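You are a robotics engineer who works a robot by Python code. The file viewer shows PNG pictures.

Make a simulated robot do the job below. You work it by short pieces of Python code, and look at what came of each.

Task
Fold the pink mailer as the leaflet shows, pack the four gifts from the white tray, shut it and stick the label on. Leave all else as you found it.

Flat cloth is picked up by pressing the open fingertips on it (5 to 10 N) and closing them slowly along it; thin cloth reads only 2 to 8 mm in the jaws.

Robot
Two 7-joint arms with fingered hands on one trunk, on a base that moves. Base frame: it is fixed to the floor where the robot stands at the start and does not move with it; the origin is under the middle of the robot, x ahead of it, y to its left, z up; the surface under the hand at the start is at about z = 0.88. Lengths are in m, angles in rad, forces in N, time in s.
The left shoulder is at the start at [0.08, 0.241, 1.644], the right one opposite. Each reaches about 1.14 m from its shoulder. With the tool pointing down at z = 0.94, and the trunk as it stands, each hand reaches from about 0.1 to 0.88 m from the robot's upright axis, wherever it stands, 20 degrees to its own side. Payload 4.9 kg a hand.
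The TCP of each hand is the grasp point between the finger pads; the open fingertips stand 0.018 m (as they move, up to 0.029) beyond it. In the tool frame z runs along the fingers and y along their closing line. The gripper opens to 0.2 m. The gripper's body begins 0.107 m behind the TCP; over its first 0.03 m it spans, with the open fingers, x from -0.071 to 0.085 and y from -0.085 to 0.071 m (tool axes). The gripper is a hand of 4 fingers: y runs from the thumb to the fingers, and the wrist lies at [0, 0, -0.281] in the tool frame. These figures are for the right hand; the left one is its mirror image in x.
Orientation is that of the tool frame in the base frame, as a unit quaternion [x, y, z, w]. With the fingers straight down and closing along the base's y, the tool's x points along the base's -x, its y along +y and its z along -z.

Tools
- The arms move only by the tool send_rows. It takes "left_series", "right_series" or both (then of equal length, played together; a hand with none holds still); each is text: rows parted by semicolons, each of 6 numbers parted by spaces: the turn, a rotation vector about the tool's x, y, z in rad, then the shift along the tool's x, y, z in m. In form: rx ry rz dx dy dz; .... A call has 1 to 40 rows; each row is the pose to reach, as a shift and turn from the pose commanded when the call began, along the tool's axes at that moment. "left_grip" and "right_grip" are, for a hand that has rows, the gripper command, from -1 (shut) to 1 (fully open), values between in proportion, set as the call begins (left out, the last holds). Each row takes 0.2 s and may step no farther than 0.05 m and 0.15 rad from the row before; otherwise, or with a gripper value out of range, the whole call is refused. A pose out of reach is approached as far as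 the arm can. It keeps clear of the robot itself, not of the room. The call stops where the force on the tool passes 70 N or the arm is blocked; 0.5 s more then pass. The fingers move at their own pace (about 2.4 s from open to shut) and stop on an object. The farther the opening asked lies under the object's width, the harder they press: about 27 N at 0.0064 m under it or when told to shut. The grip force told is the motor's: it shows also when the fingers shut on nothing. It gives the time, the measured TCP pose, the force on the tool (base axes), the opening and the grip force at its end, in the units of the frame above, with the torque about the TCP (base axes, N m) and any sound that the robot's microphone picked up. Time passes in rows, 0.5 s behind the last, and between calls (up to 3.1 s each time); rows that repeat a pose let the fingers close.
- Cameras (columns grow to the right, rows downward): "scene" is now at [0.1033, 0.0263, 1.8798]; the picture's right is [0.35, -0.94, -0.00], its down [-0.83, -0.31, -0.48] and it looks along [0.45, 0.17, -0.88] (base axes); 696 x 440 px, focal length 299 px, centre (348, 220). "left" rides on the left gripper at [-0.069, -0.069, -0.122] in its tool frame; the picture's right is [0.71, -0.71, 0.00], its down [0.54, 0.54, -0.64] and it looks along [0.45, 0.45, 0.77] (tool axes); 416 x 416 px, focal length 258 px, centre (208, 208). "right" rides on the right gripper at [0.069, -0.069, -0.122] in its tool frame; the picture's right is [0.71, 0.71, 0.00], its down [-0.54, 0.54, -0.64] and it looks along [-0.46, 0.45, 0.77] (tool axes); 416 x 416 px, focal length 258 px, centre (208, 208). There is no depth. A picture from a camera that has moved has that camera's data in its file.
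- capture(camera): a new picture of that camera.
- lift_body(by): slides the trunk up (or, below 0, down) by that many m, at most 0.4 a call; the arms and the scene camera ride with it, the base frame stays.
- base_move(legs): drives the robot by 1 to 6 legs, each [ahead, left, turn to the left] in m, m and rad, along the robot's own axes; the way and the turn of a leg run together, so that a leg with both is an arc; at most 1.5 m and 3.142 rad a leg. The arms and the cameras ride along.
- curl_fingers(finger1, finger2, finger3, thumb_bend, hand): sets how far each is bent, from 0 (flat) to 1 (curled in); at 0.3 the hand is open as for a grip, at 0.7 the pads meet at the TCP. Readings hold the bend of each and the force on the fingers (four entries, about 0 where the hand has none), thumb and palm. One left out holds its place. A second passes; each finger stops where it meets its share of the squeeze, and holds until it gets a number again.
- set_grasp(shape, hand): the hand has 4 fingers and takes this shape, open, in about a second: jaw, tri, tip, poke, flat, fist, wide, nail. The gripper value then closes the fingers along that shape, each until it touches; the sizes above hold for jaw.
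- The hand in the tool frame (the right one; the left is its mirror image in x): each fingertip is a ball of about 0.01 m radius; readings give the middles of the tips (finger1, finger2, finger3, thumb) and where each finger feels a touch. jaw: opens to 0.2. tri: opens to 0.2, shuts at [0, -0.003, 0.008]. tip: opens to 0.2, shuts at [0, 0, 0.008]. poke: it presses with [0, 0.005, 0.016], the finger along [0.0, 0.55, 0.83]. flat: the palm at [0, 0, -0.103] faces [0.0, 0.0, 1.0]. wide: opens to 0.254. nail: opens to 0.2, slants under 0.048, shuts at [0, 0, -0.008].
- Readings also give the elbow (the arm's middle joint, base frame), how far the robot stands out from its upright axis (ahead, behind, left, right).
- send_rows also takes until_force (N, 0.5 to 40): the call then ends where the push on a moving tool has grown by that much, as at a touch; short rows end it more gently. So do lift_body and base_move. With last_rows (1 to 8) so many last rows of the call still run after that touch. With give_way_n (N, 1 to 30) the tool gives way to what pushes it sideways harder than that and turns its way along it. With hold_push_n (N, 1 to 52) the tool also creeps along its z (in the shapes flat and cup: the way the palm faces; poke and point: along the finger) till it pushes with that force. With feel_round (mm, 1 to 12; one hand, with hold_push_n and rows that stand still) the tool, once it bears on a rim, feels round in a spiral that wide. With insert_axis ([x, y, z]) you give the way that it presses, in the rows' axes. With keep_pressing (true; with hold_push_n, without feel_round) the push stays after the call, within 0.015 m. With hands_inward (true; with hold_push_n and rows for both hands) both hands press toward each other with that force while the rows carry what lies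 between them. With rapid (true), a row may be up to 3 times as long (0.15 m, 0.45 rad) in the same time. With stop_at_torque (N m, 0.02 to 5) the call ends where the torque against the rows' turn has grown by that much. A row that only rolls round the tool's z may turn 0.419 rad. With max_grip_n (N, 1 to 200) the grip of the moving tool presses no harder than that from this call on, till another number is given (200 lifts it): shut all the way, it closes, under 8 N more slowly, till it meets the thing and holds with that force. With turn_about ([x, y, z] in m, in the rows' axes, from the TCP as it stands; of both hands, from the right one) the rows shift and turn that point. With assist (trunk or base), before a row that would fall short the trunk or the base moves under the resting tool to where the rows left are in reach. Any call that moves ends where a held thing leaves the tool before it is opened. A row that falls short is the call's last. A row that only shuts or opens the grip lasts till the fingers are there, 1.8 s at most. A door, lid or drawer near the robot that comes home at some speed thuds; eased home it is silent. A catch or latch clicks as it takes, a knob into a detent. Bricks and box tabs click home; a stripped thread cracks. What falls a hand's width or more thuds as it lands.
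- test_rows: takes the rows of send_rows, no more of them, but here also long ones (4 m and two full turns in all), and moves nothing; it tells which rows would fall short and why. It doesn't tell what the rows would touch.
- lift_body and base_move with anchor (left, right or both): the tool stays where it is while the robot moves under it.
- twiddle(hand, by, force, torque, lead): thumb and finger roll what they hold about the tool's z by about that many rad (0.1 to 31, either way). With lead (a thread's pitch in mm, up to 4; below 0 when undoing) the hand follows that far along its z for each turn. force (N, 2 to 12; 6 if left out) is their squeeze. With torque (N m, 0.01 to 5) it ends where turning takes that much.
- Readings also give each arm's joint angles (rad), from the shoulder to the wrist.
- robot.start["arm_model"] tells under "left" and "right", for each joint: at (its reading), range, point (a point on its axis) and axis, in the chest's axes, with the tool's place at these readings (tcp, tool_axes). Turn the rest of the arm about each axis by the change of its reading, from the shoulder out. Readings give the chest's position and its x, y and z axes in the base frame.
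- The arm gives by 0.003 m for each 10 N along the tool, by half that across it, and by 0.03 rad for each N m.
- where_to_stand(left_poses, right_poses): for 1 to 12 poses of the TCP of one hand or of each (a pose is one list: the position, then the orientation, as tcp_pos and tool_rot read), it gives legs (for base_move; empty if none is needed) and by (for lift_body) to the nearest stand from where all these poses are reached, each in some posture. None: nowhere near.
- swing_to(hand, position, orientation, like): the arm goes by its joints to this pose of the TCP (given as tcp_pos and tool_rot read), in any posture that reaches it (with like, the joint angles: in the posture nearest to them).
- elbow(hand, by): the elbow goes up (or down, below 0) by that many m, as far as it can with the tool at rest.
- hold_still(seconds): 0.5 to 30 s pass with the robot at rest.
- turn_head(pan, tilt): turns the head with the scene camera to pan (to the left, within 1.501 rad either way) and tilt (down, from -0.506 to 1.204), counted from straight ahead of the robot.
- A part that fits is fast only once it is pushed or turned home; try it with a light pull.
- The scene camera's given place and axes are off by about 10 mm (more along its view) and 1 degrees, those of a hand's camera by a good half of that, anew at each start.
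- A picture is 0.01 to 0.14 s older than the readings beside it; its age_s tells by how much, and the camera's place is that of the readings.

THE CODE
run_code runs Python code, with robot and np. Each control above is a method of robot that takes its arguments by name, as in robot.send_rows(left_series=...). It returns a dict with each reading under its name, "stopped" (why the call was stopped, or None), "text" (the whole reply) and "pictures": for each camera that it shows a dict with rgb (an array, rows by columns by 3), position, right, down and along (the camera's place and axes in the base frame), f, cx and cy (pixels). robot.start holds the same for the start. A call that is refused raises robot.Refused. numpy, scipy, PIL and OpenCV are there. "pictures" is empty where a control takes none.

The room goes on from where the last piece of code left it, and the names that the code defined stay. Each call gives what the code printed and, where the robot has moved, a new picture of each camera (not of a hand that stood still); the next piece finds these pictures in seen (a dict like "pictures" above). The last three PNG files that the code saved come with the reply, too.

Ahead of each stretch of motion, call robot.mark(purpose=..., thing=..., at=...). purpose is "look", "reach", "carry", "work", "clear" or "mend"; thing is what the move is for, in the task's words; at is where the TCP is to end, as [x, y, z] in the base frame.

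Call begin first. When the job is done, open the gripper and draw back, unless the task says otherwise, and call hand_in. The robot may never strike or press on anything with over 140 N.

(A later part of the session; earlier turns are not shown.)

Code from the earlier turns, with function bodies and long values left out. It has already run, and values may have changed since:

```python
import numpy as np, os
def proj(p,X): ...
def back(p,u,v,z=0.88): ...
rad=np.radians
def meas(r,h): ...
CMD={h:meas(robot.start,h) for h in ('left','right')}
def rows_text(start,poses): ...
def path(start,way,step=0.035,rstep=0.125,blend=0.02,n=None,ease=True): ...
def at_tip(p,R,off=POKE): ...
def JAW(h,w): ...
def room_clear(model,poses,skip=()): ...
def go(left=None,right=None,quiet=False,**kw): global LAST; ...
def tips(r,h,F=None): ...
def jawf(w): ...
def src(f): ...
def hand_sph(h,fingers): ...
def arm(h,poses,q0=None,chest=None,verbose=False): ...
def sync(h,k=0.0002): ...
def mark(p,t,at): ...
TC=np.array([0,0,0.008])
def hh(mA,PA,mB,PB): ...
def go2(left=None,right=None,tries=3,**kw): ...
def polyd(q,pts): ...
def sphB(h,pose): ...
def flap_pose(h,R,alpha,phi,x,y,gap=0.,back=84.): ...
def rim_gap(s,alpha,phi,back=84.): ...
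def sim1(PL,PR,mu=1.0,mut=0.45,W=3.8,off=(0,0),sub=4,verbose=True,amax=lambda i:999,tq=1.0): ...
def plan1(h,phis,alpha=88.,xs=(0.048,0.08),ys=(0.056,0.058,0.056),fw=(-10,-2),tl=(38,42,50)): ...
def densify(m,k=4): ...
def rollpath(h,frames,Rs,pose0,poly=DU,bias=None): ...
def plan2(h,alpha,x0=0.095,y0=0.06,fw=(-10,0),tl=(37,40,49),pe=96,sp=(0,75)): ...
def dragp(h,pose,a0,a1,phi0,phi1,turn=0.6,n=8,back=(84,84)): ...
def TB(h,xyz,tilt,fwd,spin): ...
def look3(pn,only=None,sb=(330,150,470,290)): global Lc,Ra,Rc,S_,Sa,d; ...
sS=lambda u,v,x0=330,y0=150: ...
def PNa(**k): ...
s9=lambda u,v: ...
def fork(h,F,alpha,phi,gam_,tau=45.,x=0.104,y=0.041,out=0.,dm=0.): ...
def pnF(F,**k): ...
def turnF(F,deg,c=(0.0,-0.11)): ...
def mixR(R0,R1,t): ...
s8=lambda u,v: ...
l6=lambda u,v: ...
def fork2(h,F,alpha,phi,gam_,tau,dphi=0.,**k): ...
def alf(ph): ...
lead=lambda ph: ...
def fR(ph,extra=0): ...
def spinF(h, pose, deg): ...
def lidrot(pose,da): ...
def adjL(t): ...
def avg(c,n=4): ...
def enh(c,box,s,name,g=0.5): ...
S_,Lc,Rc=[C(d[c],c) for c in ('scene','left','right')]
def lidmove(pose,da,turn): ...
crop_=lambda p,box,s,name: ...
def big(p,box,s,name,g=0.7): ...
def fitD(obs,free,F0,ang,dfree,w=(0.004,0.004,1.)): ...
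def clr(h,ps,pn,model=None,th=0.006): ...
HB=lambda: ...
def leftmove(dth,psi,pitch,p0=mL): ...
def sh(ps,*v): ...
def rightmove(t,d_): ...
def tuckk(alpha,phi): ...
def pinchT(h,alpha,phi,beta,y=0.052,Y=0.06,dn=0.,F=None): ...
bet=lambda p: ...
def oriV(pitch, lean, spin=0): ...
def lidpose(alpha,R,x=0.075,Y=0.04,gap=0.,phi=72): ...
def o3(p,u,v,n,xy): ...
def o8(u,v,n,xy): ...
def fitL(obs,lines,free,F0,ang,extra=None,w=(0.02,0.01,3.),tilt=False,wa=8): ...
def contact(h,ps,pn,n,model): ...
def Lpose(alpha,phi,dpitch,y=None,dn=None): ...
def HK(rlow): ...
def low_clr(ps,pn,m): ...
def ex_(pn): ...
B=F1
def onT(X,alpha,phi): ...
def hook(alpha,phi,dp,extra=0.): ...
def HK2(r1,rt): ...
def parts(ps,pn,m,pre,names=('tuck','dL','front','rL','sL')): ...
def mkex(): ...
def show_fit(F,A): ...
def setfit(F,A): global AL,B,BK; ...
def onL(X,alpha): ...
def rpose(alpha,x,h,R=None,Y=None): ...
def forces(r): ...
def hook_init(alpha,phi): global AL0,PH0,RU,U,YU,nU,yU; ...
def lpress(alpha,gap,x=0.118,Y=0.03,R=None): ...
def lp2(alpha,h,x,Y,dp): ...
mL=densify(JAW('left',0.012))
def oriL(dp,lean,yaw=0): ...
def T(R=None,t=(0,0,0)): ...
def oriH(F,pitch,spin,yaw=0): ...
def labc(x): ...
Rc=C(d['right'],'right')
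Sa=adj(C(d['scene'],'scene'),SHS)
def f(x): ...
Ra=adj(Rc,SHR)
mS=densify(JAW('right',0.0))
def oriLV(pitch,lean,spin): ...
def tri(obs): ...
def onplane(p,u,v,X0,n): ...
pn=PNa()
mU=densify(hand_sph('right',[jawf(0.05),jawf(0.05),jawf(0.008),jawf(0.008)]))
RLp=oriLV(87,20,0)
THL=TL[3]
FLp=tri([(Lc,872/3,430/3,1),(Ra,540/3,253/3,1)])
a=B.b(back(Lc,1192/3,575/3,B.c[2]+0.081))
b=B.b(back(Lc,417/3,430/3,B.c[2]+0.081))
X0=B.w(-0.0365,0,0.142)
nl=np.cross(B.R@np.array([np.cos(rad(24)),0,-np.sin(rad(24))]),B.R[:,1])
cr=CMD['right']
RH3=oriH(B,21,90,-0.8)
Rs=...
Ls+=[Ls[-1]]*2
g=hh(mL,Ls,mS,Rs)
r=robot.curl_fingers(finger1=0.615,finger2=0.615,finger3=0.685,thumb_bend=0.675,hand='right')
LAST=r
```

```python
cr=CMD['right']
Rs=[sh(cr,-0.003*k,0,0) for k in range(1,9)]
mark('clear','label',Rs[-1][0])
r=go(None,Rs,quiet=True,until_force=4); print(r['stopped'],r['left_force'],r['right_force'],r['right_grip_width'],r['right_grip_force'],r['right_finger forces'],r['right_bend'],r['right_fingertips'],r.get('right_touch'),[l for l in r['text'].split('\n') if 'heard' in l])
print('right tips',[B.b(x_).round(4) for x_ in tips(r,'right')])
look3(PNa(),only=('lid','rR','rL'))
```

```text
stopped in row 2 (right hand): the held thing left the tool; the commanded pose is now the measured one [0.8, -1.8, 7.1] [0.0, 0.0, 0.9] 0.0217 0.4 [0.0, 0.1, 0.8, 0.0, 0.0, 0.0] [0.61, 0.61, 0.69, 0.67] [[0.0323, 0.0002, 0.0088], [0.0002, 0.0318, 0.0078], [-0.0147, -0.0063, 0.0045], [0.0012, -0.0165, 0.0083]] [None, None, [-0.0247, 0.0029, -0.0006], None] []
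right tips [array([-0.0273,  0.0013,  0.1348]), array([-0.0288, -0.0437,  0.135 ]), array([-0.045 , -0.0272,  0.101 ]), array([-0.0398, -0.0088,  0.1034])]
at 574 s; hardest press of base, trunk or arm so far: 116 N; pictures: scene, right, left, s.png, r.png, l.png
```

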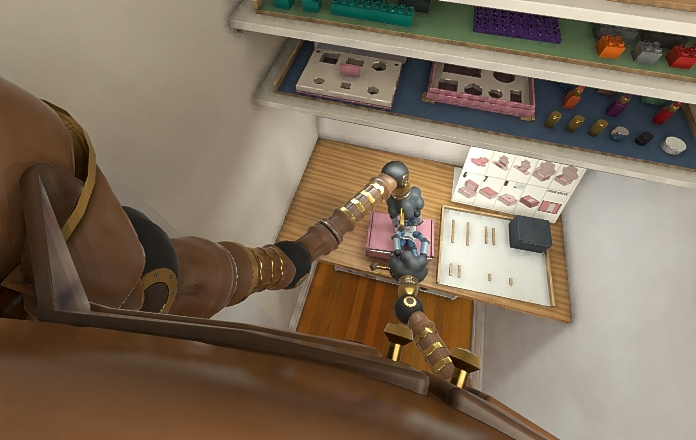

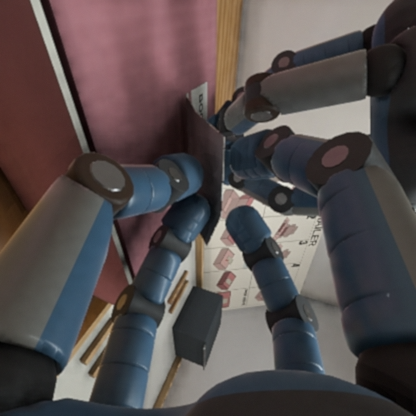

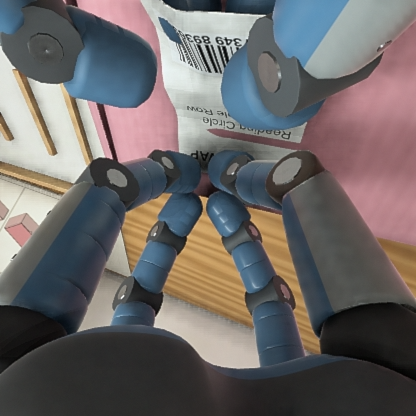

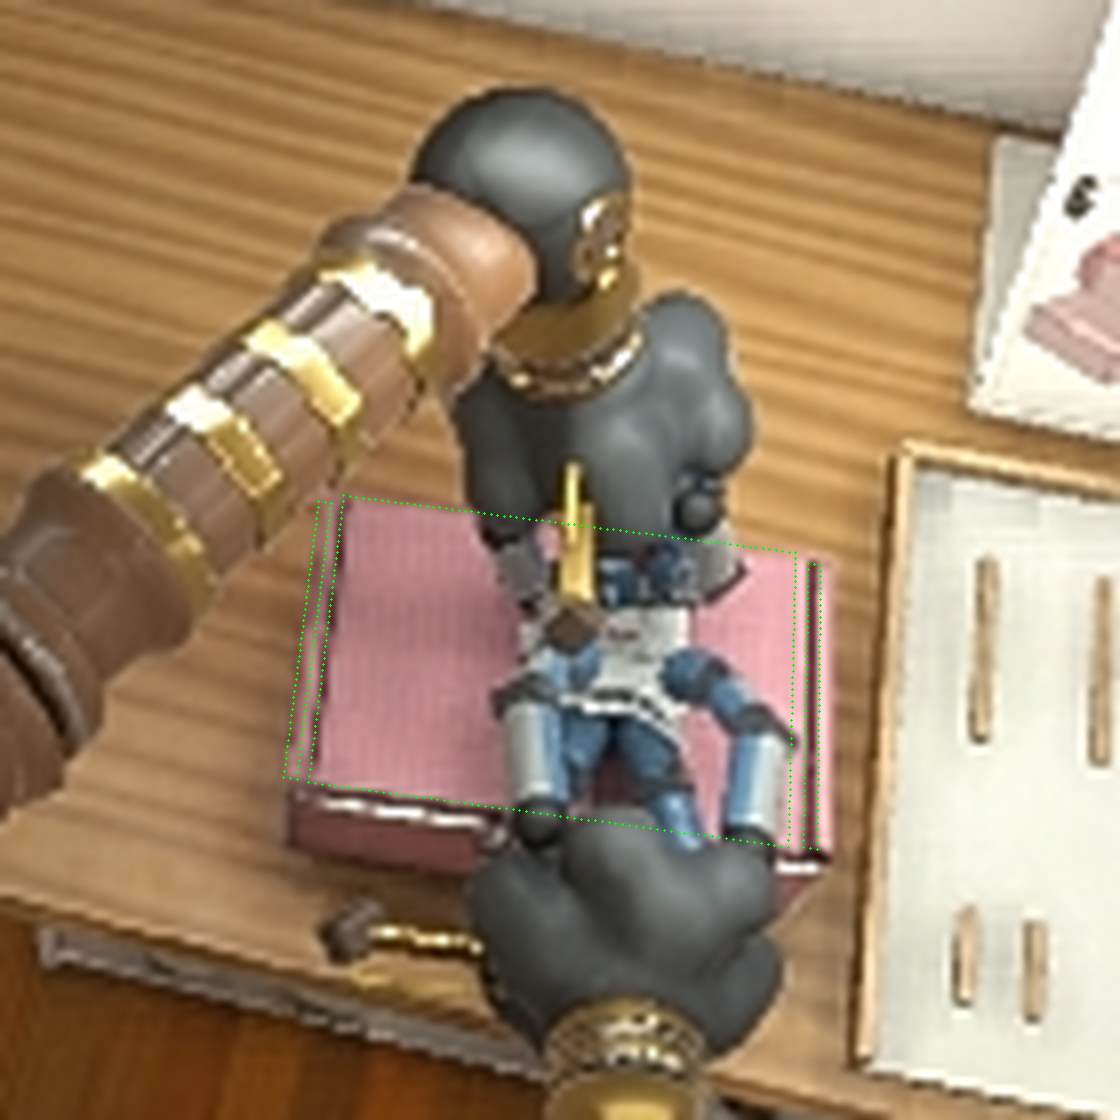

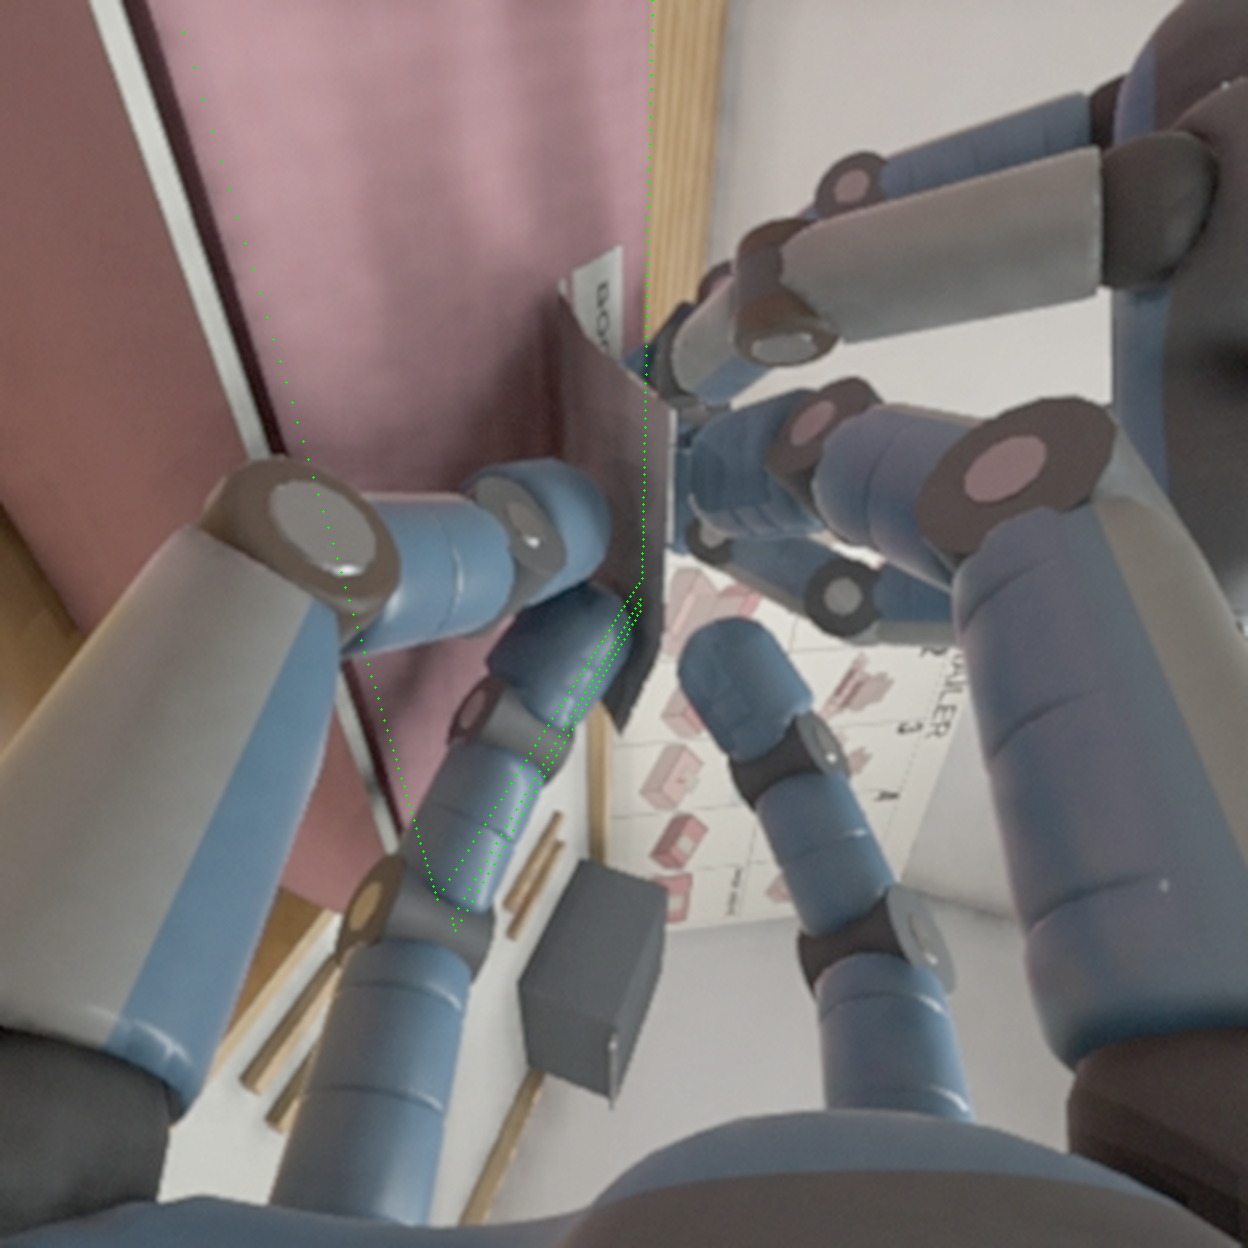

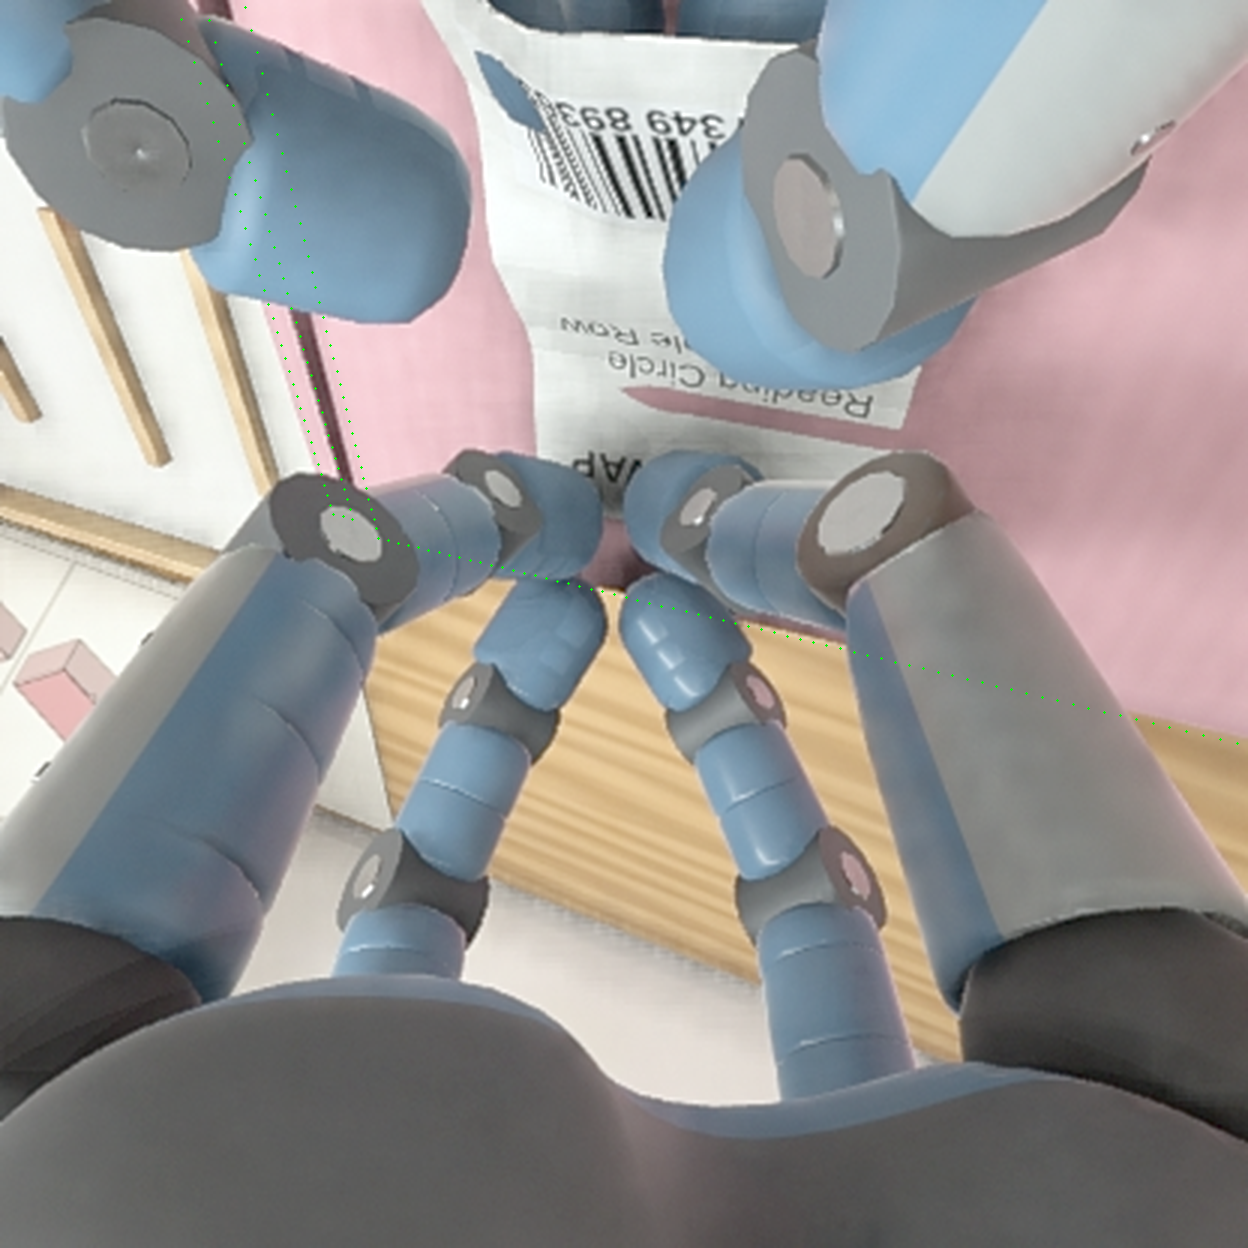

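```python
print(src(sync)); print('left tips',[B.b(x_).round(4) for x_ in tips(r,'left')],r['left_finger forces'])
for h in ('left','right'): sync(h)
cl=CMD['left']; cr=CMD['right']
print(B.b(cl[0]+cl[1]@THL).round(4),B.b(cr[0]+cr[1]@TC).round(4))
big(Rc,(150,70,250,260),6,'t.png',0.6)
big(Lc,(120,0,330,190),6,'u.png',1.3)
```

```text
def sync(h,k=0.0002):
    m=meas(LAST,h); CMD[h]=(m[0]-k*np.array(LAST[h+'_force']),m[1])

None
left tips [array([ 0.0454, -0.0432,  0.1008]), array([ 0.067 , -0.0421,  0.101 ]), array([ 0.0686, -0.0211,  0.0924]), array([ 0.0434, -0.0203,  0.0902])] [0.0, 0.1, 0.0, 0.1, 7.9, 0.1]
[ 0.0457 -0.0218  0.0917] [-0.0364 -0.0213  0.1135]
at 574 s; hardest press of base, trunk or arm so far: 116 N; pictures: t.png, u.png
```

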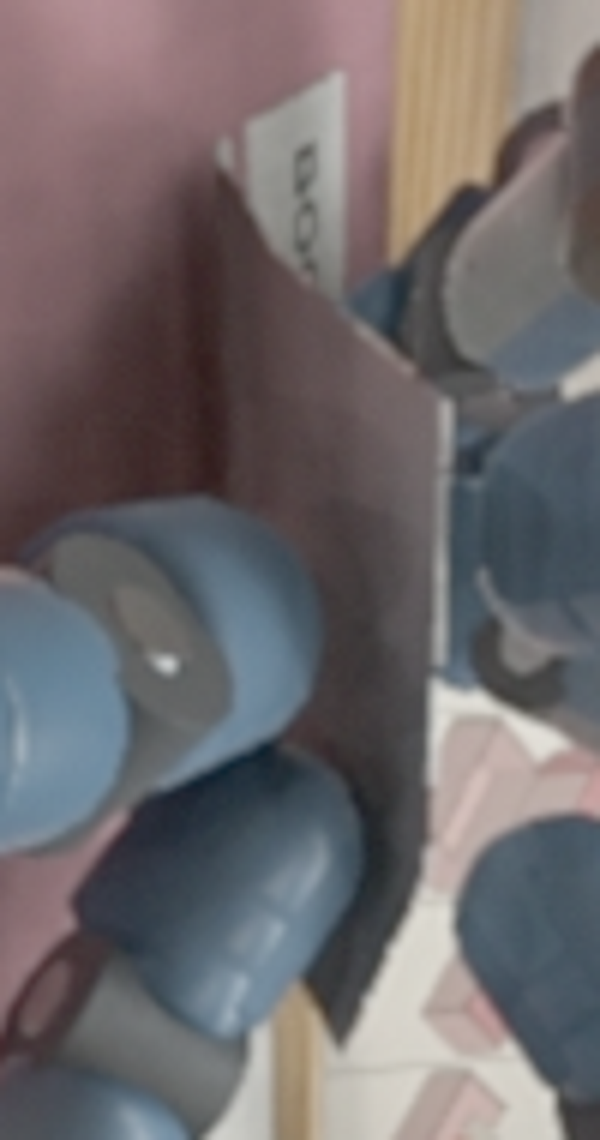

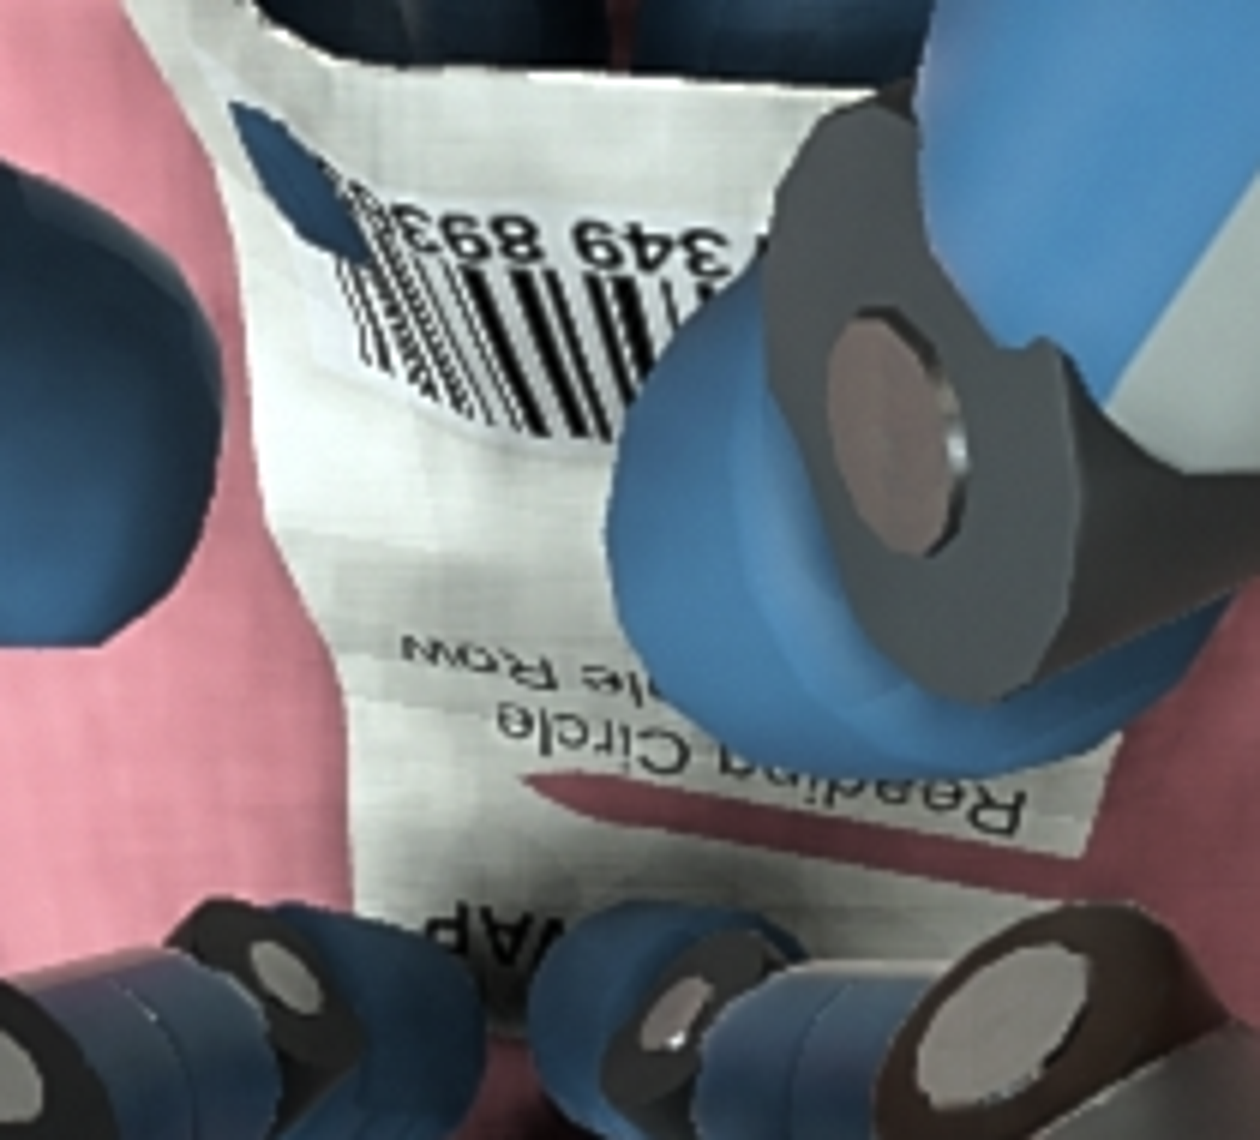

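```python
mark('work','label',sh(cl,0,0,-0.005)[0])
r=go([sh(cl,-0.001,0,-0.003),sh(cl,-0.002,0,-0.0055)],quiet=True); print(r['stopped'],r['left_force'],r['left_finger forces'])
assert not r['stopped']
Rs=[sh(cr,-0.004*k,-0.0005*k,0) for k in range(1,7)]
mark('clear','label',Rs[-1][0])
r=go(None,Rs,quiet=True,until_force=5); print(r['stopped'],r['left_force'],r['right_force'],r['right_grip_width'],r['right_grip_force'],r['right_finger forces'],r['right_bend'],r['right_fingertips'],r.get('right_touch'),[l for l in r['text'].split('\n') if 'heard' in l])
print('right tips',[B.b(x_).round(4) for x_ in tips(r,'right')])
look3(PNa(),only=('lid','rR','rL'))
```

```text
None [-2.7, 2.5, 13.1] [0.1, 0.1, 0.4, 0.0, 12.8, 0.0]
None [-1.9, 1.5, 11.8] [1.2, 0.1, 1.3] 0.0216 0.0 [0.0, 0.0, 0.0, 0.0, 0.0, 0.1] [0.61, 0.61, 0.68, 0.67] [[0.0323, 0.0002, 0.0088], [0.0002, 0.0318, 0.0078], [-0.0156, -0.0005, 0.0079], [0.0012, -0.0165, 0.0083]] None []
right tips [array([-0.0512, -0.0014,  0.1354]), array([-0.0526, -0.0464,  0.1355]), array([-0.0645, -0.0347,  0.1037]), array([-0.0638, -0.0115,  0.104 ])]
at 578 s; hardest press of base, trunk or arm so far: 116 N; pictures: scene, right, left, s.png, r.png, l.png
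```

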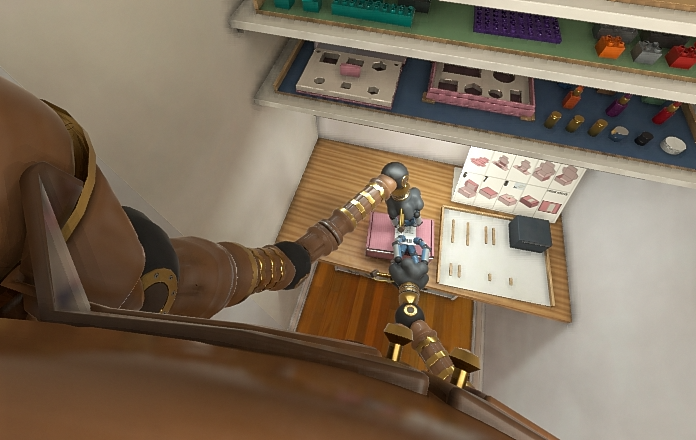

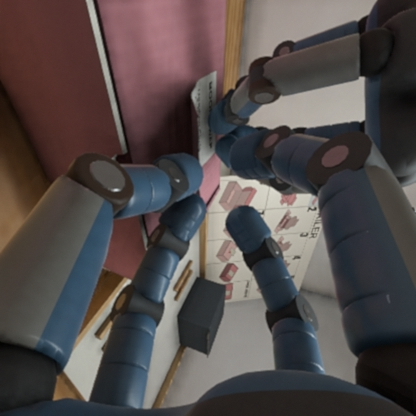

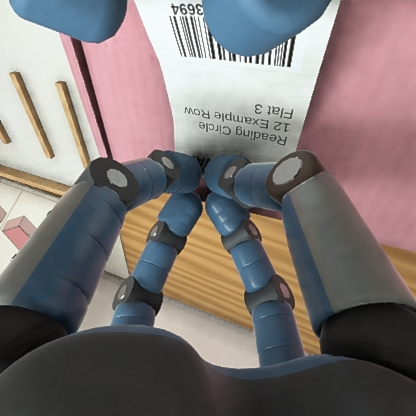

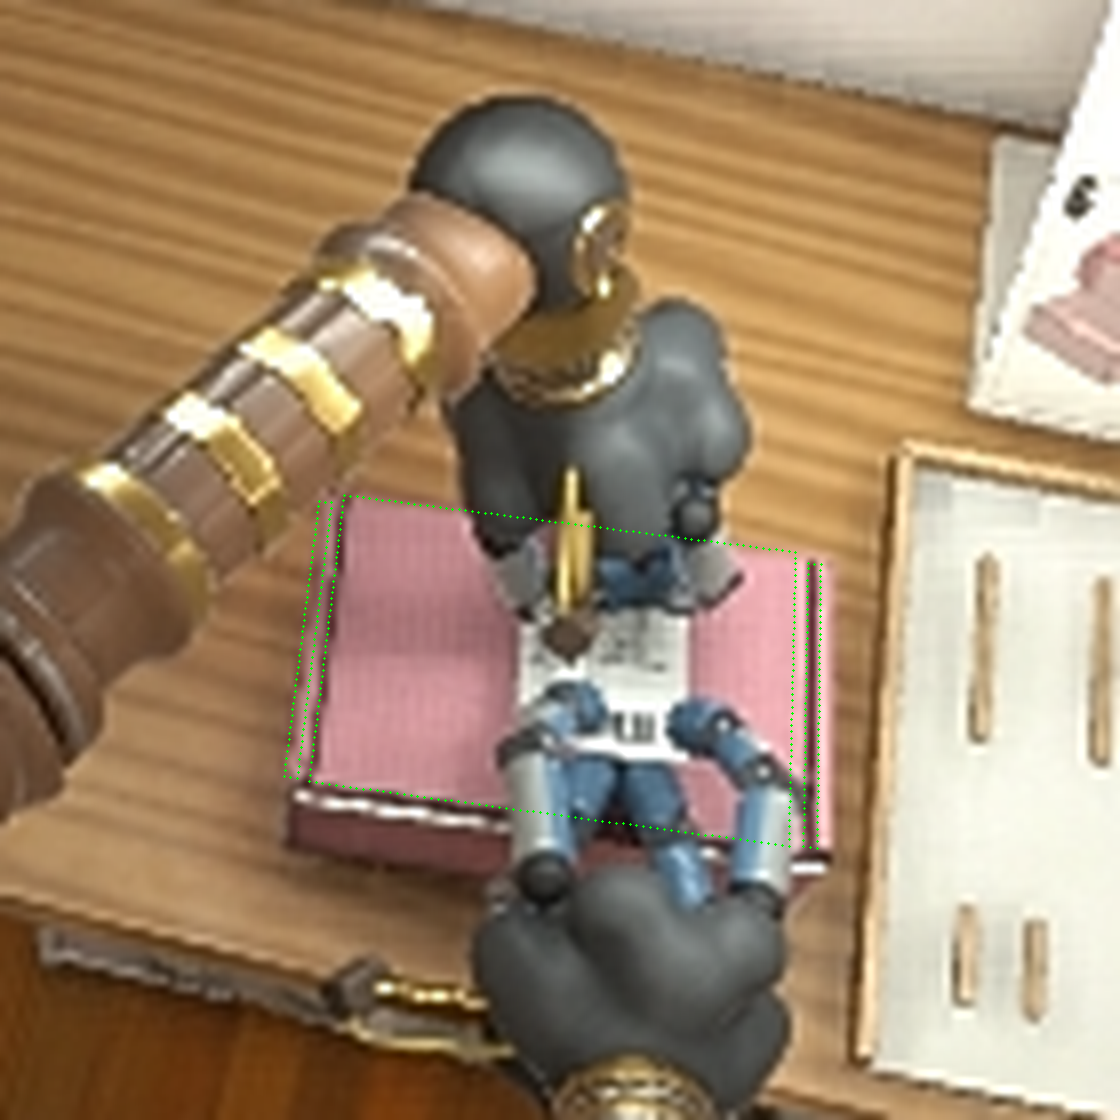

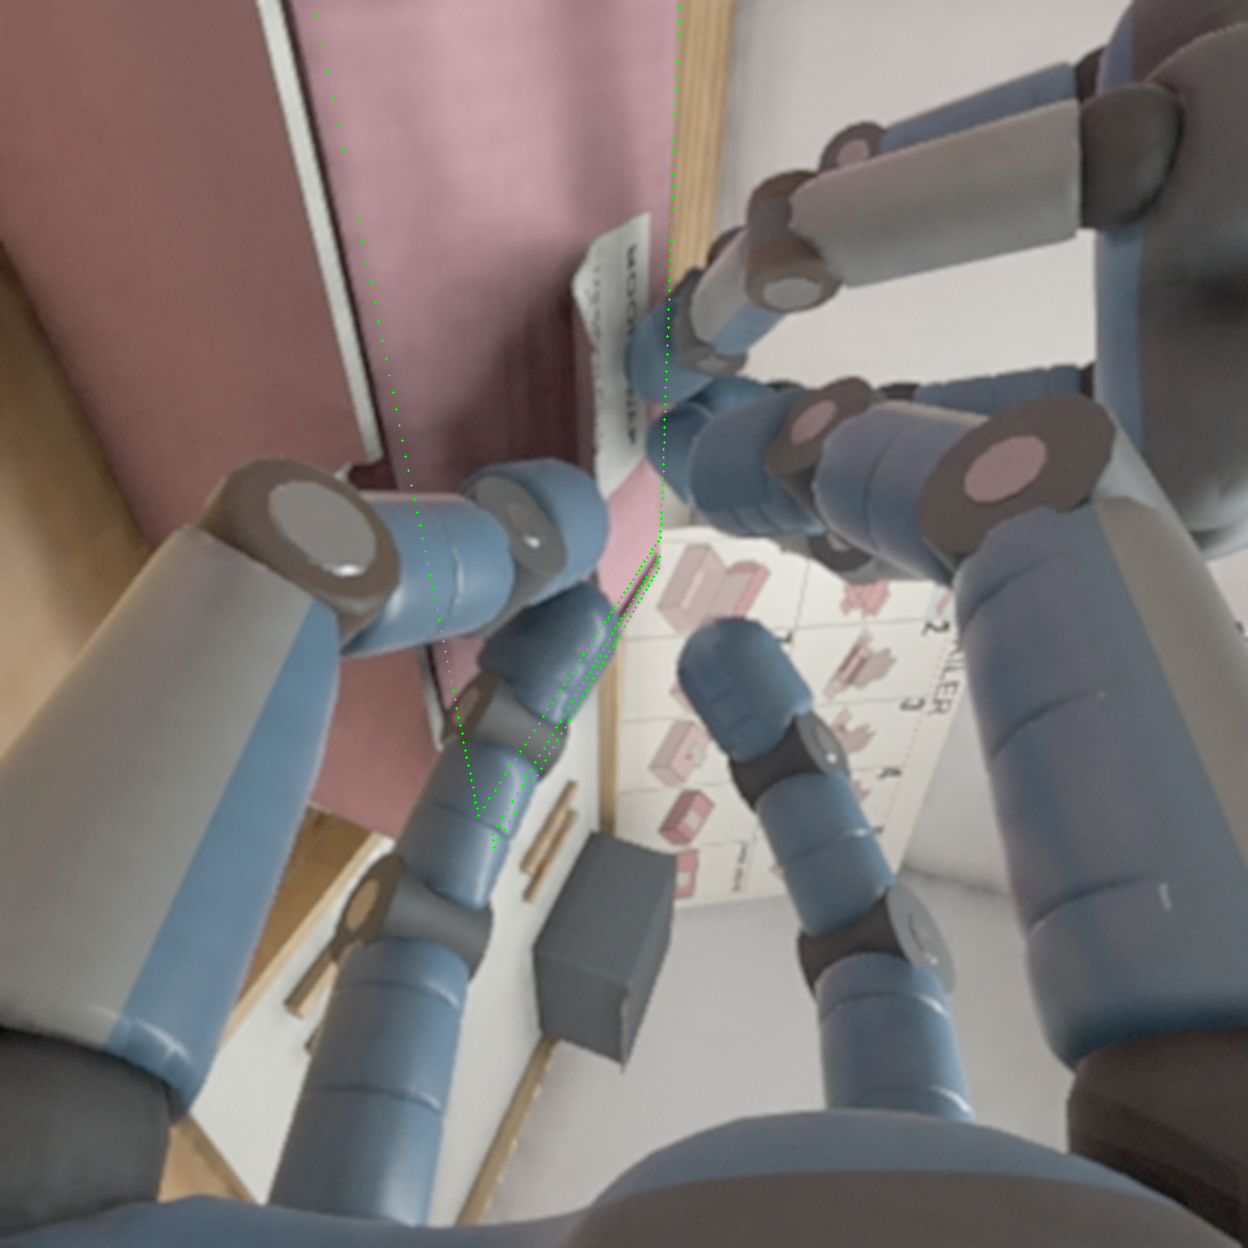

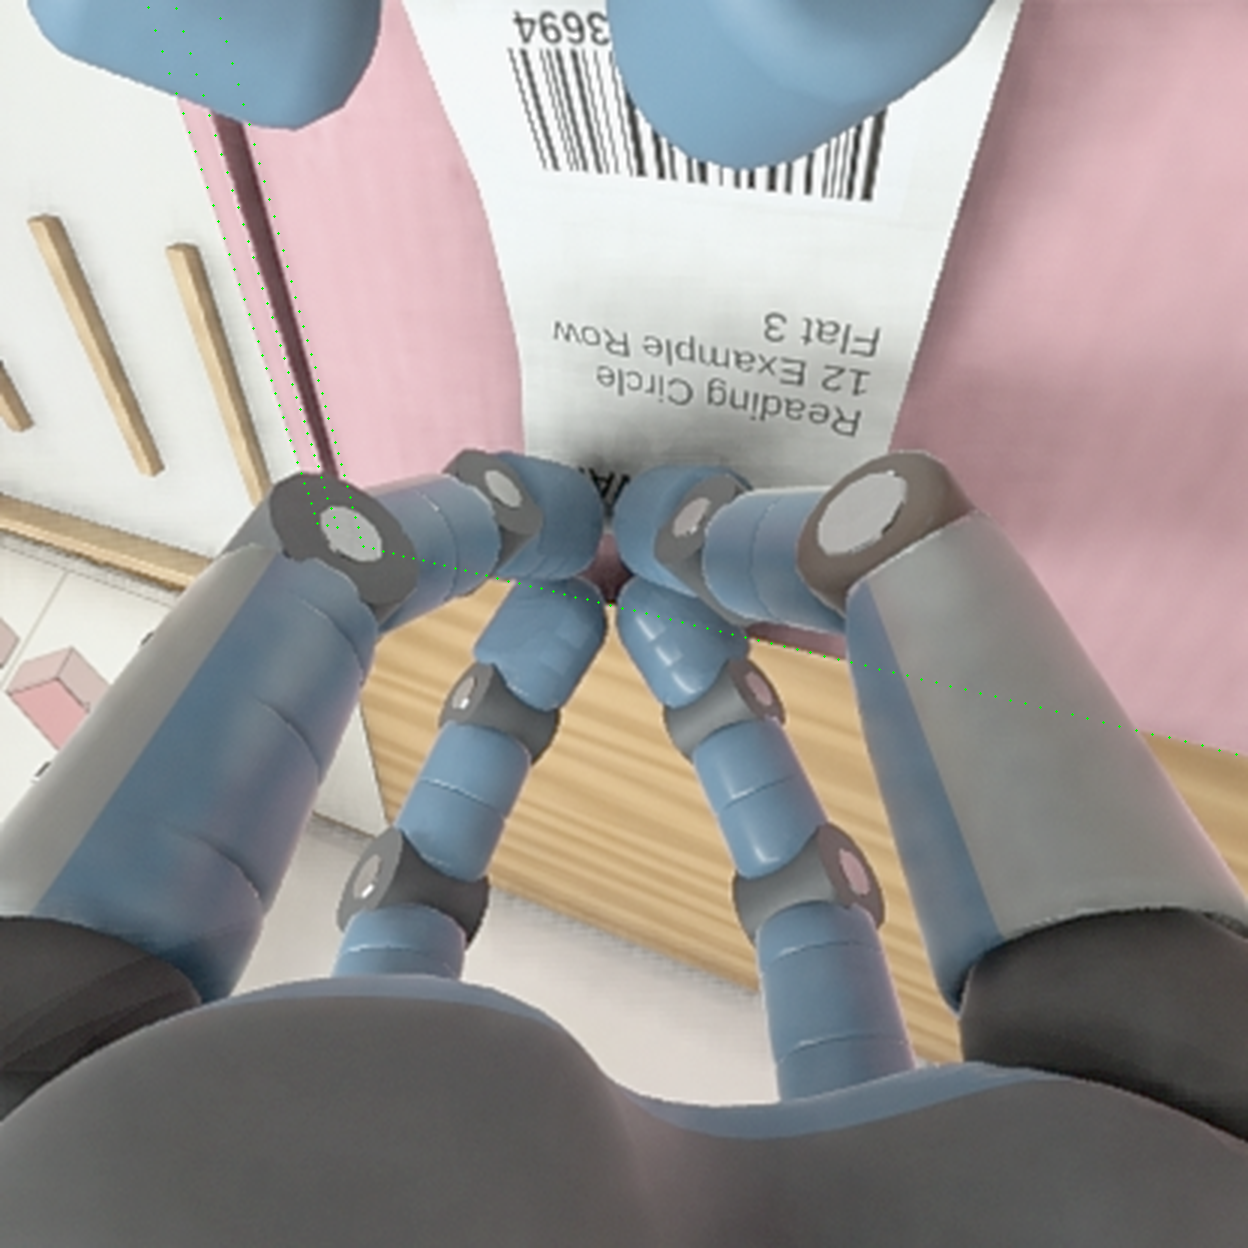

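```python
cr=CMD['right']; cl=CMD['left']
mR=densify(hand_sph('right',[jawf(0.045),jawf(0.045),jawf(0.012),jawf(0.012)])); m4=densify(JAW('left',0.032))
RV=oriLV(89,0,0)
def site(X,Y,z): return at_tip(B.w(X,Y,z),RV,TC)
def camof(ps,h='right'):
    p=dict(Rc); M=meas(LAST,h); dR=ps[1]@M[1].T
    p.update(position=ps[0]+dR@(Rc['position']-M[0]),right=dR@Rc['right'],down=dR@Rc['down'],along=dR@Rc['along']); return p
corn=[B.w(x_,y_,0.081) for x_,y_ in ((0.058,0.017),(0.058,-0.059),(-0.055,-0.059),(-0.055,0.017))]
for X,Y_,z,yaw,pt in ((-0.15,-0.06,0.125,0,20),(-0.14,-0.10,0.125,15,20),(-0.14,-0.12,0.125,25,20),(-0.16,-0.10,0.12,20,15)):
    park=at_tip(B.w(X,Y_,z),oriH(B,pt,90,yaw),TC); Rs=path(cr,[sh(cr,-0.04,0,0.003),park],step=0.025)
    print(X,Y_,yaw,proj(camof(park),corn).round(0).tolist(),hh(m4,[site(-0.018,-0.033,0.09),site(-0.018,-0.009,0.11)],mR,[park]),arm('right',Rs)['margin'],arm('right',Rs)['q'],robot.test_rows(right_series=rows_text(cr,Rs))['text'][:30])
S4=[site(0.0195,-0.009,0.11),site(0.0195,-0.033,0.09),site(-0.018,-0.033,0.11),site(-0.018,-0.009,0.09)]
print(arm('left',path(cl,S4)),room_clear(m4,S4))
print('label edges L',[B.b(back(Lc,u/3,v/3,B.c[2]+0.081)).round(4) for u,v in ((890,450),(525,450),(608,533))])
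```

```text
-0.15 -0.06 0 [[236.0, 13.0], [232.0, 90.0], [199.0, 123.0], [196.0, 22.0]] (0.04, 'cam', 'f1m', 0) (0.62, 2, 5) [-1.07 -0.54  0.17  1.65  1.65  0.61 -0.5 ] every row is in reach
right fi
-0.14 -0.1 15 [[239.0, 29.0], [230.0, 102.0], [197.0, 105.0], [204.0, -3.0]] (0.047, 'cam', 'f1m', 0) (0.48, 2, 5) [-1.32 -0.67  0.41  1.64  1.42  0.38 -0.18] every row is in reach
right fi
-0.14 -0.12 25 [[241.0, 49.0], [230.0, 115.0], [201.0, 100.0], [214.0, 1.0]] (0.058, 'f1p', 'f1d', 0) (0.24, 1, 6) [-1.63 -0.82  0.48  1.6   1.26  0.44  0.15] every row is in reach
right fi
-0.16 -0.1 20 [[229.0, 53.0], [222.0, 117.0], [199.0, 116.0], [206.0, 22.0]] (0.067, 'cam', 'f1m', 0) (0.33, 1, 6) [-1.54 -0.74  0.39  1.55  1.21  0.58  0.14] every row is in reach
right fi
{'margin': (0.46, 6, 4), 'err': np.float64(0.0), 'wall': np.float64(0.115), 'furn': np.float64(0.06), 'q': array([-0.03,  0.32, -0.57,  1.27,  0.16, -1.53,  0.01])} {}
label edges L [array([0.0234, 0.0178, 0.081 ]), array([ 0.0377, -0.0553,  0.081 ]), array([ 0.055 , -0.0366,  0.081 ])]
at 578 s; hardest press of base, trunk or arm so far: 116 N; pictures: scene
```

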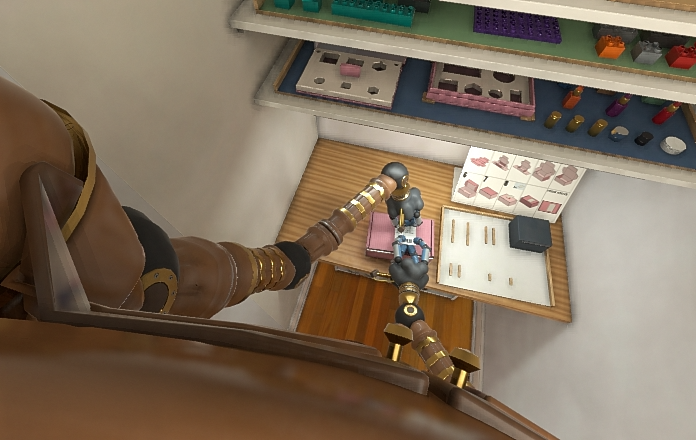

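```python
park=at_tip(B.w(-0.15,-0.06,0.125),oriH(B,20,90,0),TC)
Rs=[sh(cr,-0.004,0,0),sh(cr,-0.012,0,0.001)]; Rs+=path(Rs[-1],[sh(cr,-0.045,-0.002,0.004),park],step=0.022,ease=False)
sA=site(0.0175,-0.007,0.116)
Ls=[cl]*3+path(cl,[sh(cl,0,0,0.02),sA],step=0.012,rstep=0.09,blend=0.008)
g=hh(mL,Ls,mR,Rs); a_=arm('left',Ls); print(len(Ls),len(Rs),g,a_,[min(clr('right',ps,pn,mR,0.03).values(),default=None) for ps in Rs])
assert g[0]>0.005 and a_['margin'][0]>0.2 and a_['furn']>0.03
mark('clear','label',Rs[-1][0])
r=go2(Ls,Rs); print(r['stopped'],r['left_force'],r['right_force'],r['right_finger forces'])
print('left tips',[B.b(x_).round(4) for x_ in tips(r,'left')])
look3(PNa(),only=('lid','rR','rL'))
```

```text
10 7 (0.028, 'cam', 'f1m', 0) {'margin': (0.44, 6, 9), 'err': np.float64(0.0), 'wall': np.float64(0.114), 'furn': np.float64(0.052), 'q': array([-0.02,  0.38, -0.56,  1.25,  0.19, -1.56, -0.01])} [0.0049, 0.0091, 0.0164, 0.0284, None, None, None]
None [-0.1, 1.1, 0.6] [0.3, -0.5, -0.8] [0.0, 0.1, 0.1, 0.0, 0.0, 0.0]
left tips [array([ 0.0055, -0.0161,  0.1154]), array([ 0.0271, -0.0151,  0.1151]), array([0.0275, 0.0067, 0.1158]), array([0.0052, 0.0061, 0.1155])]
at 581 s; hardest press of base, trunk or arm so far: 116 N; pictures: scene, right, left, s.png, r.png, l.png
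```

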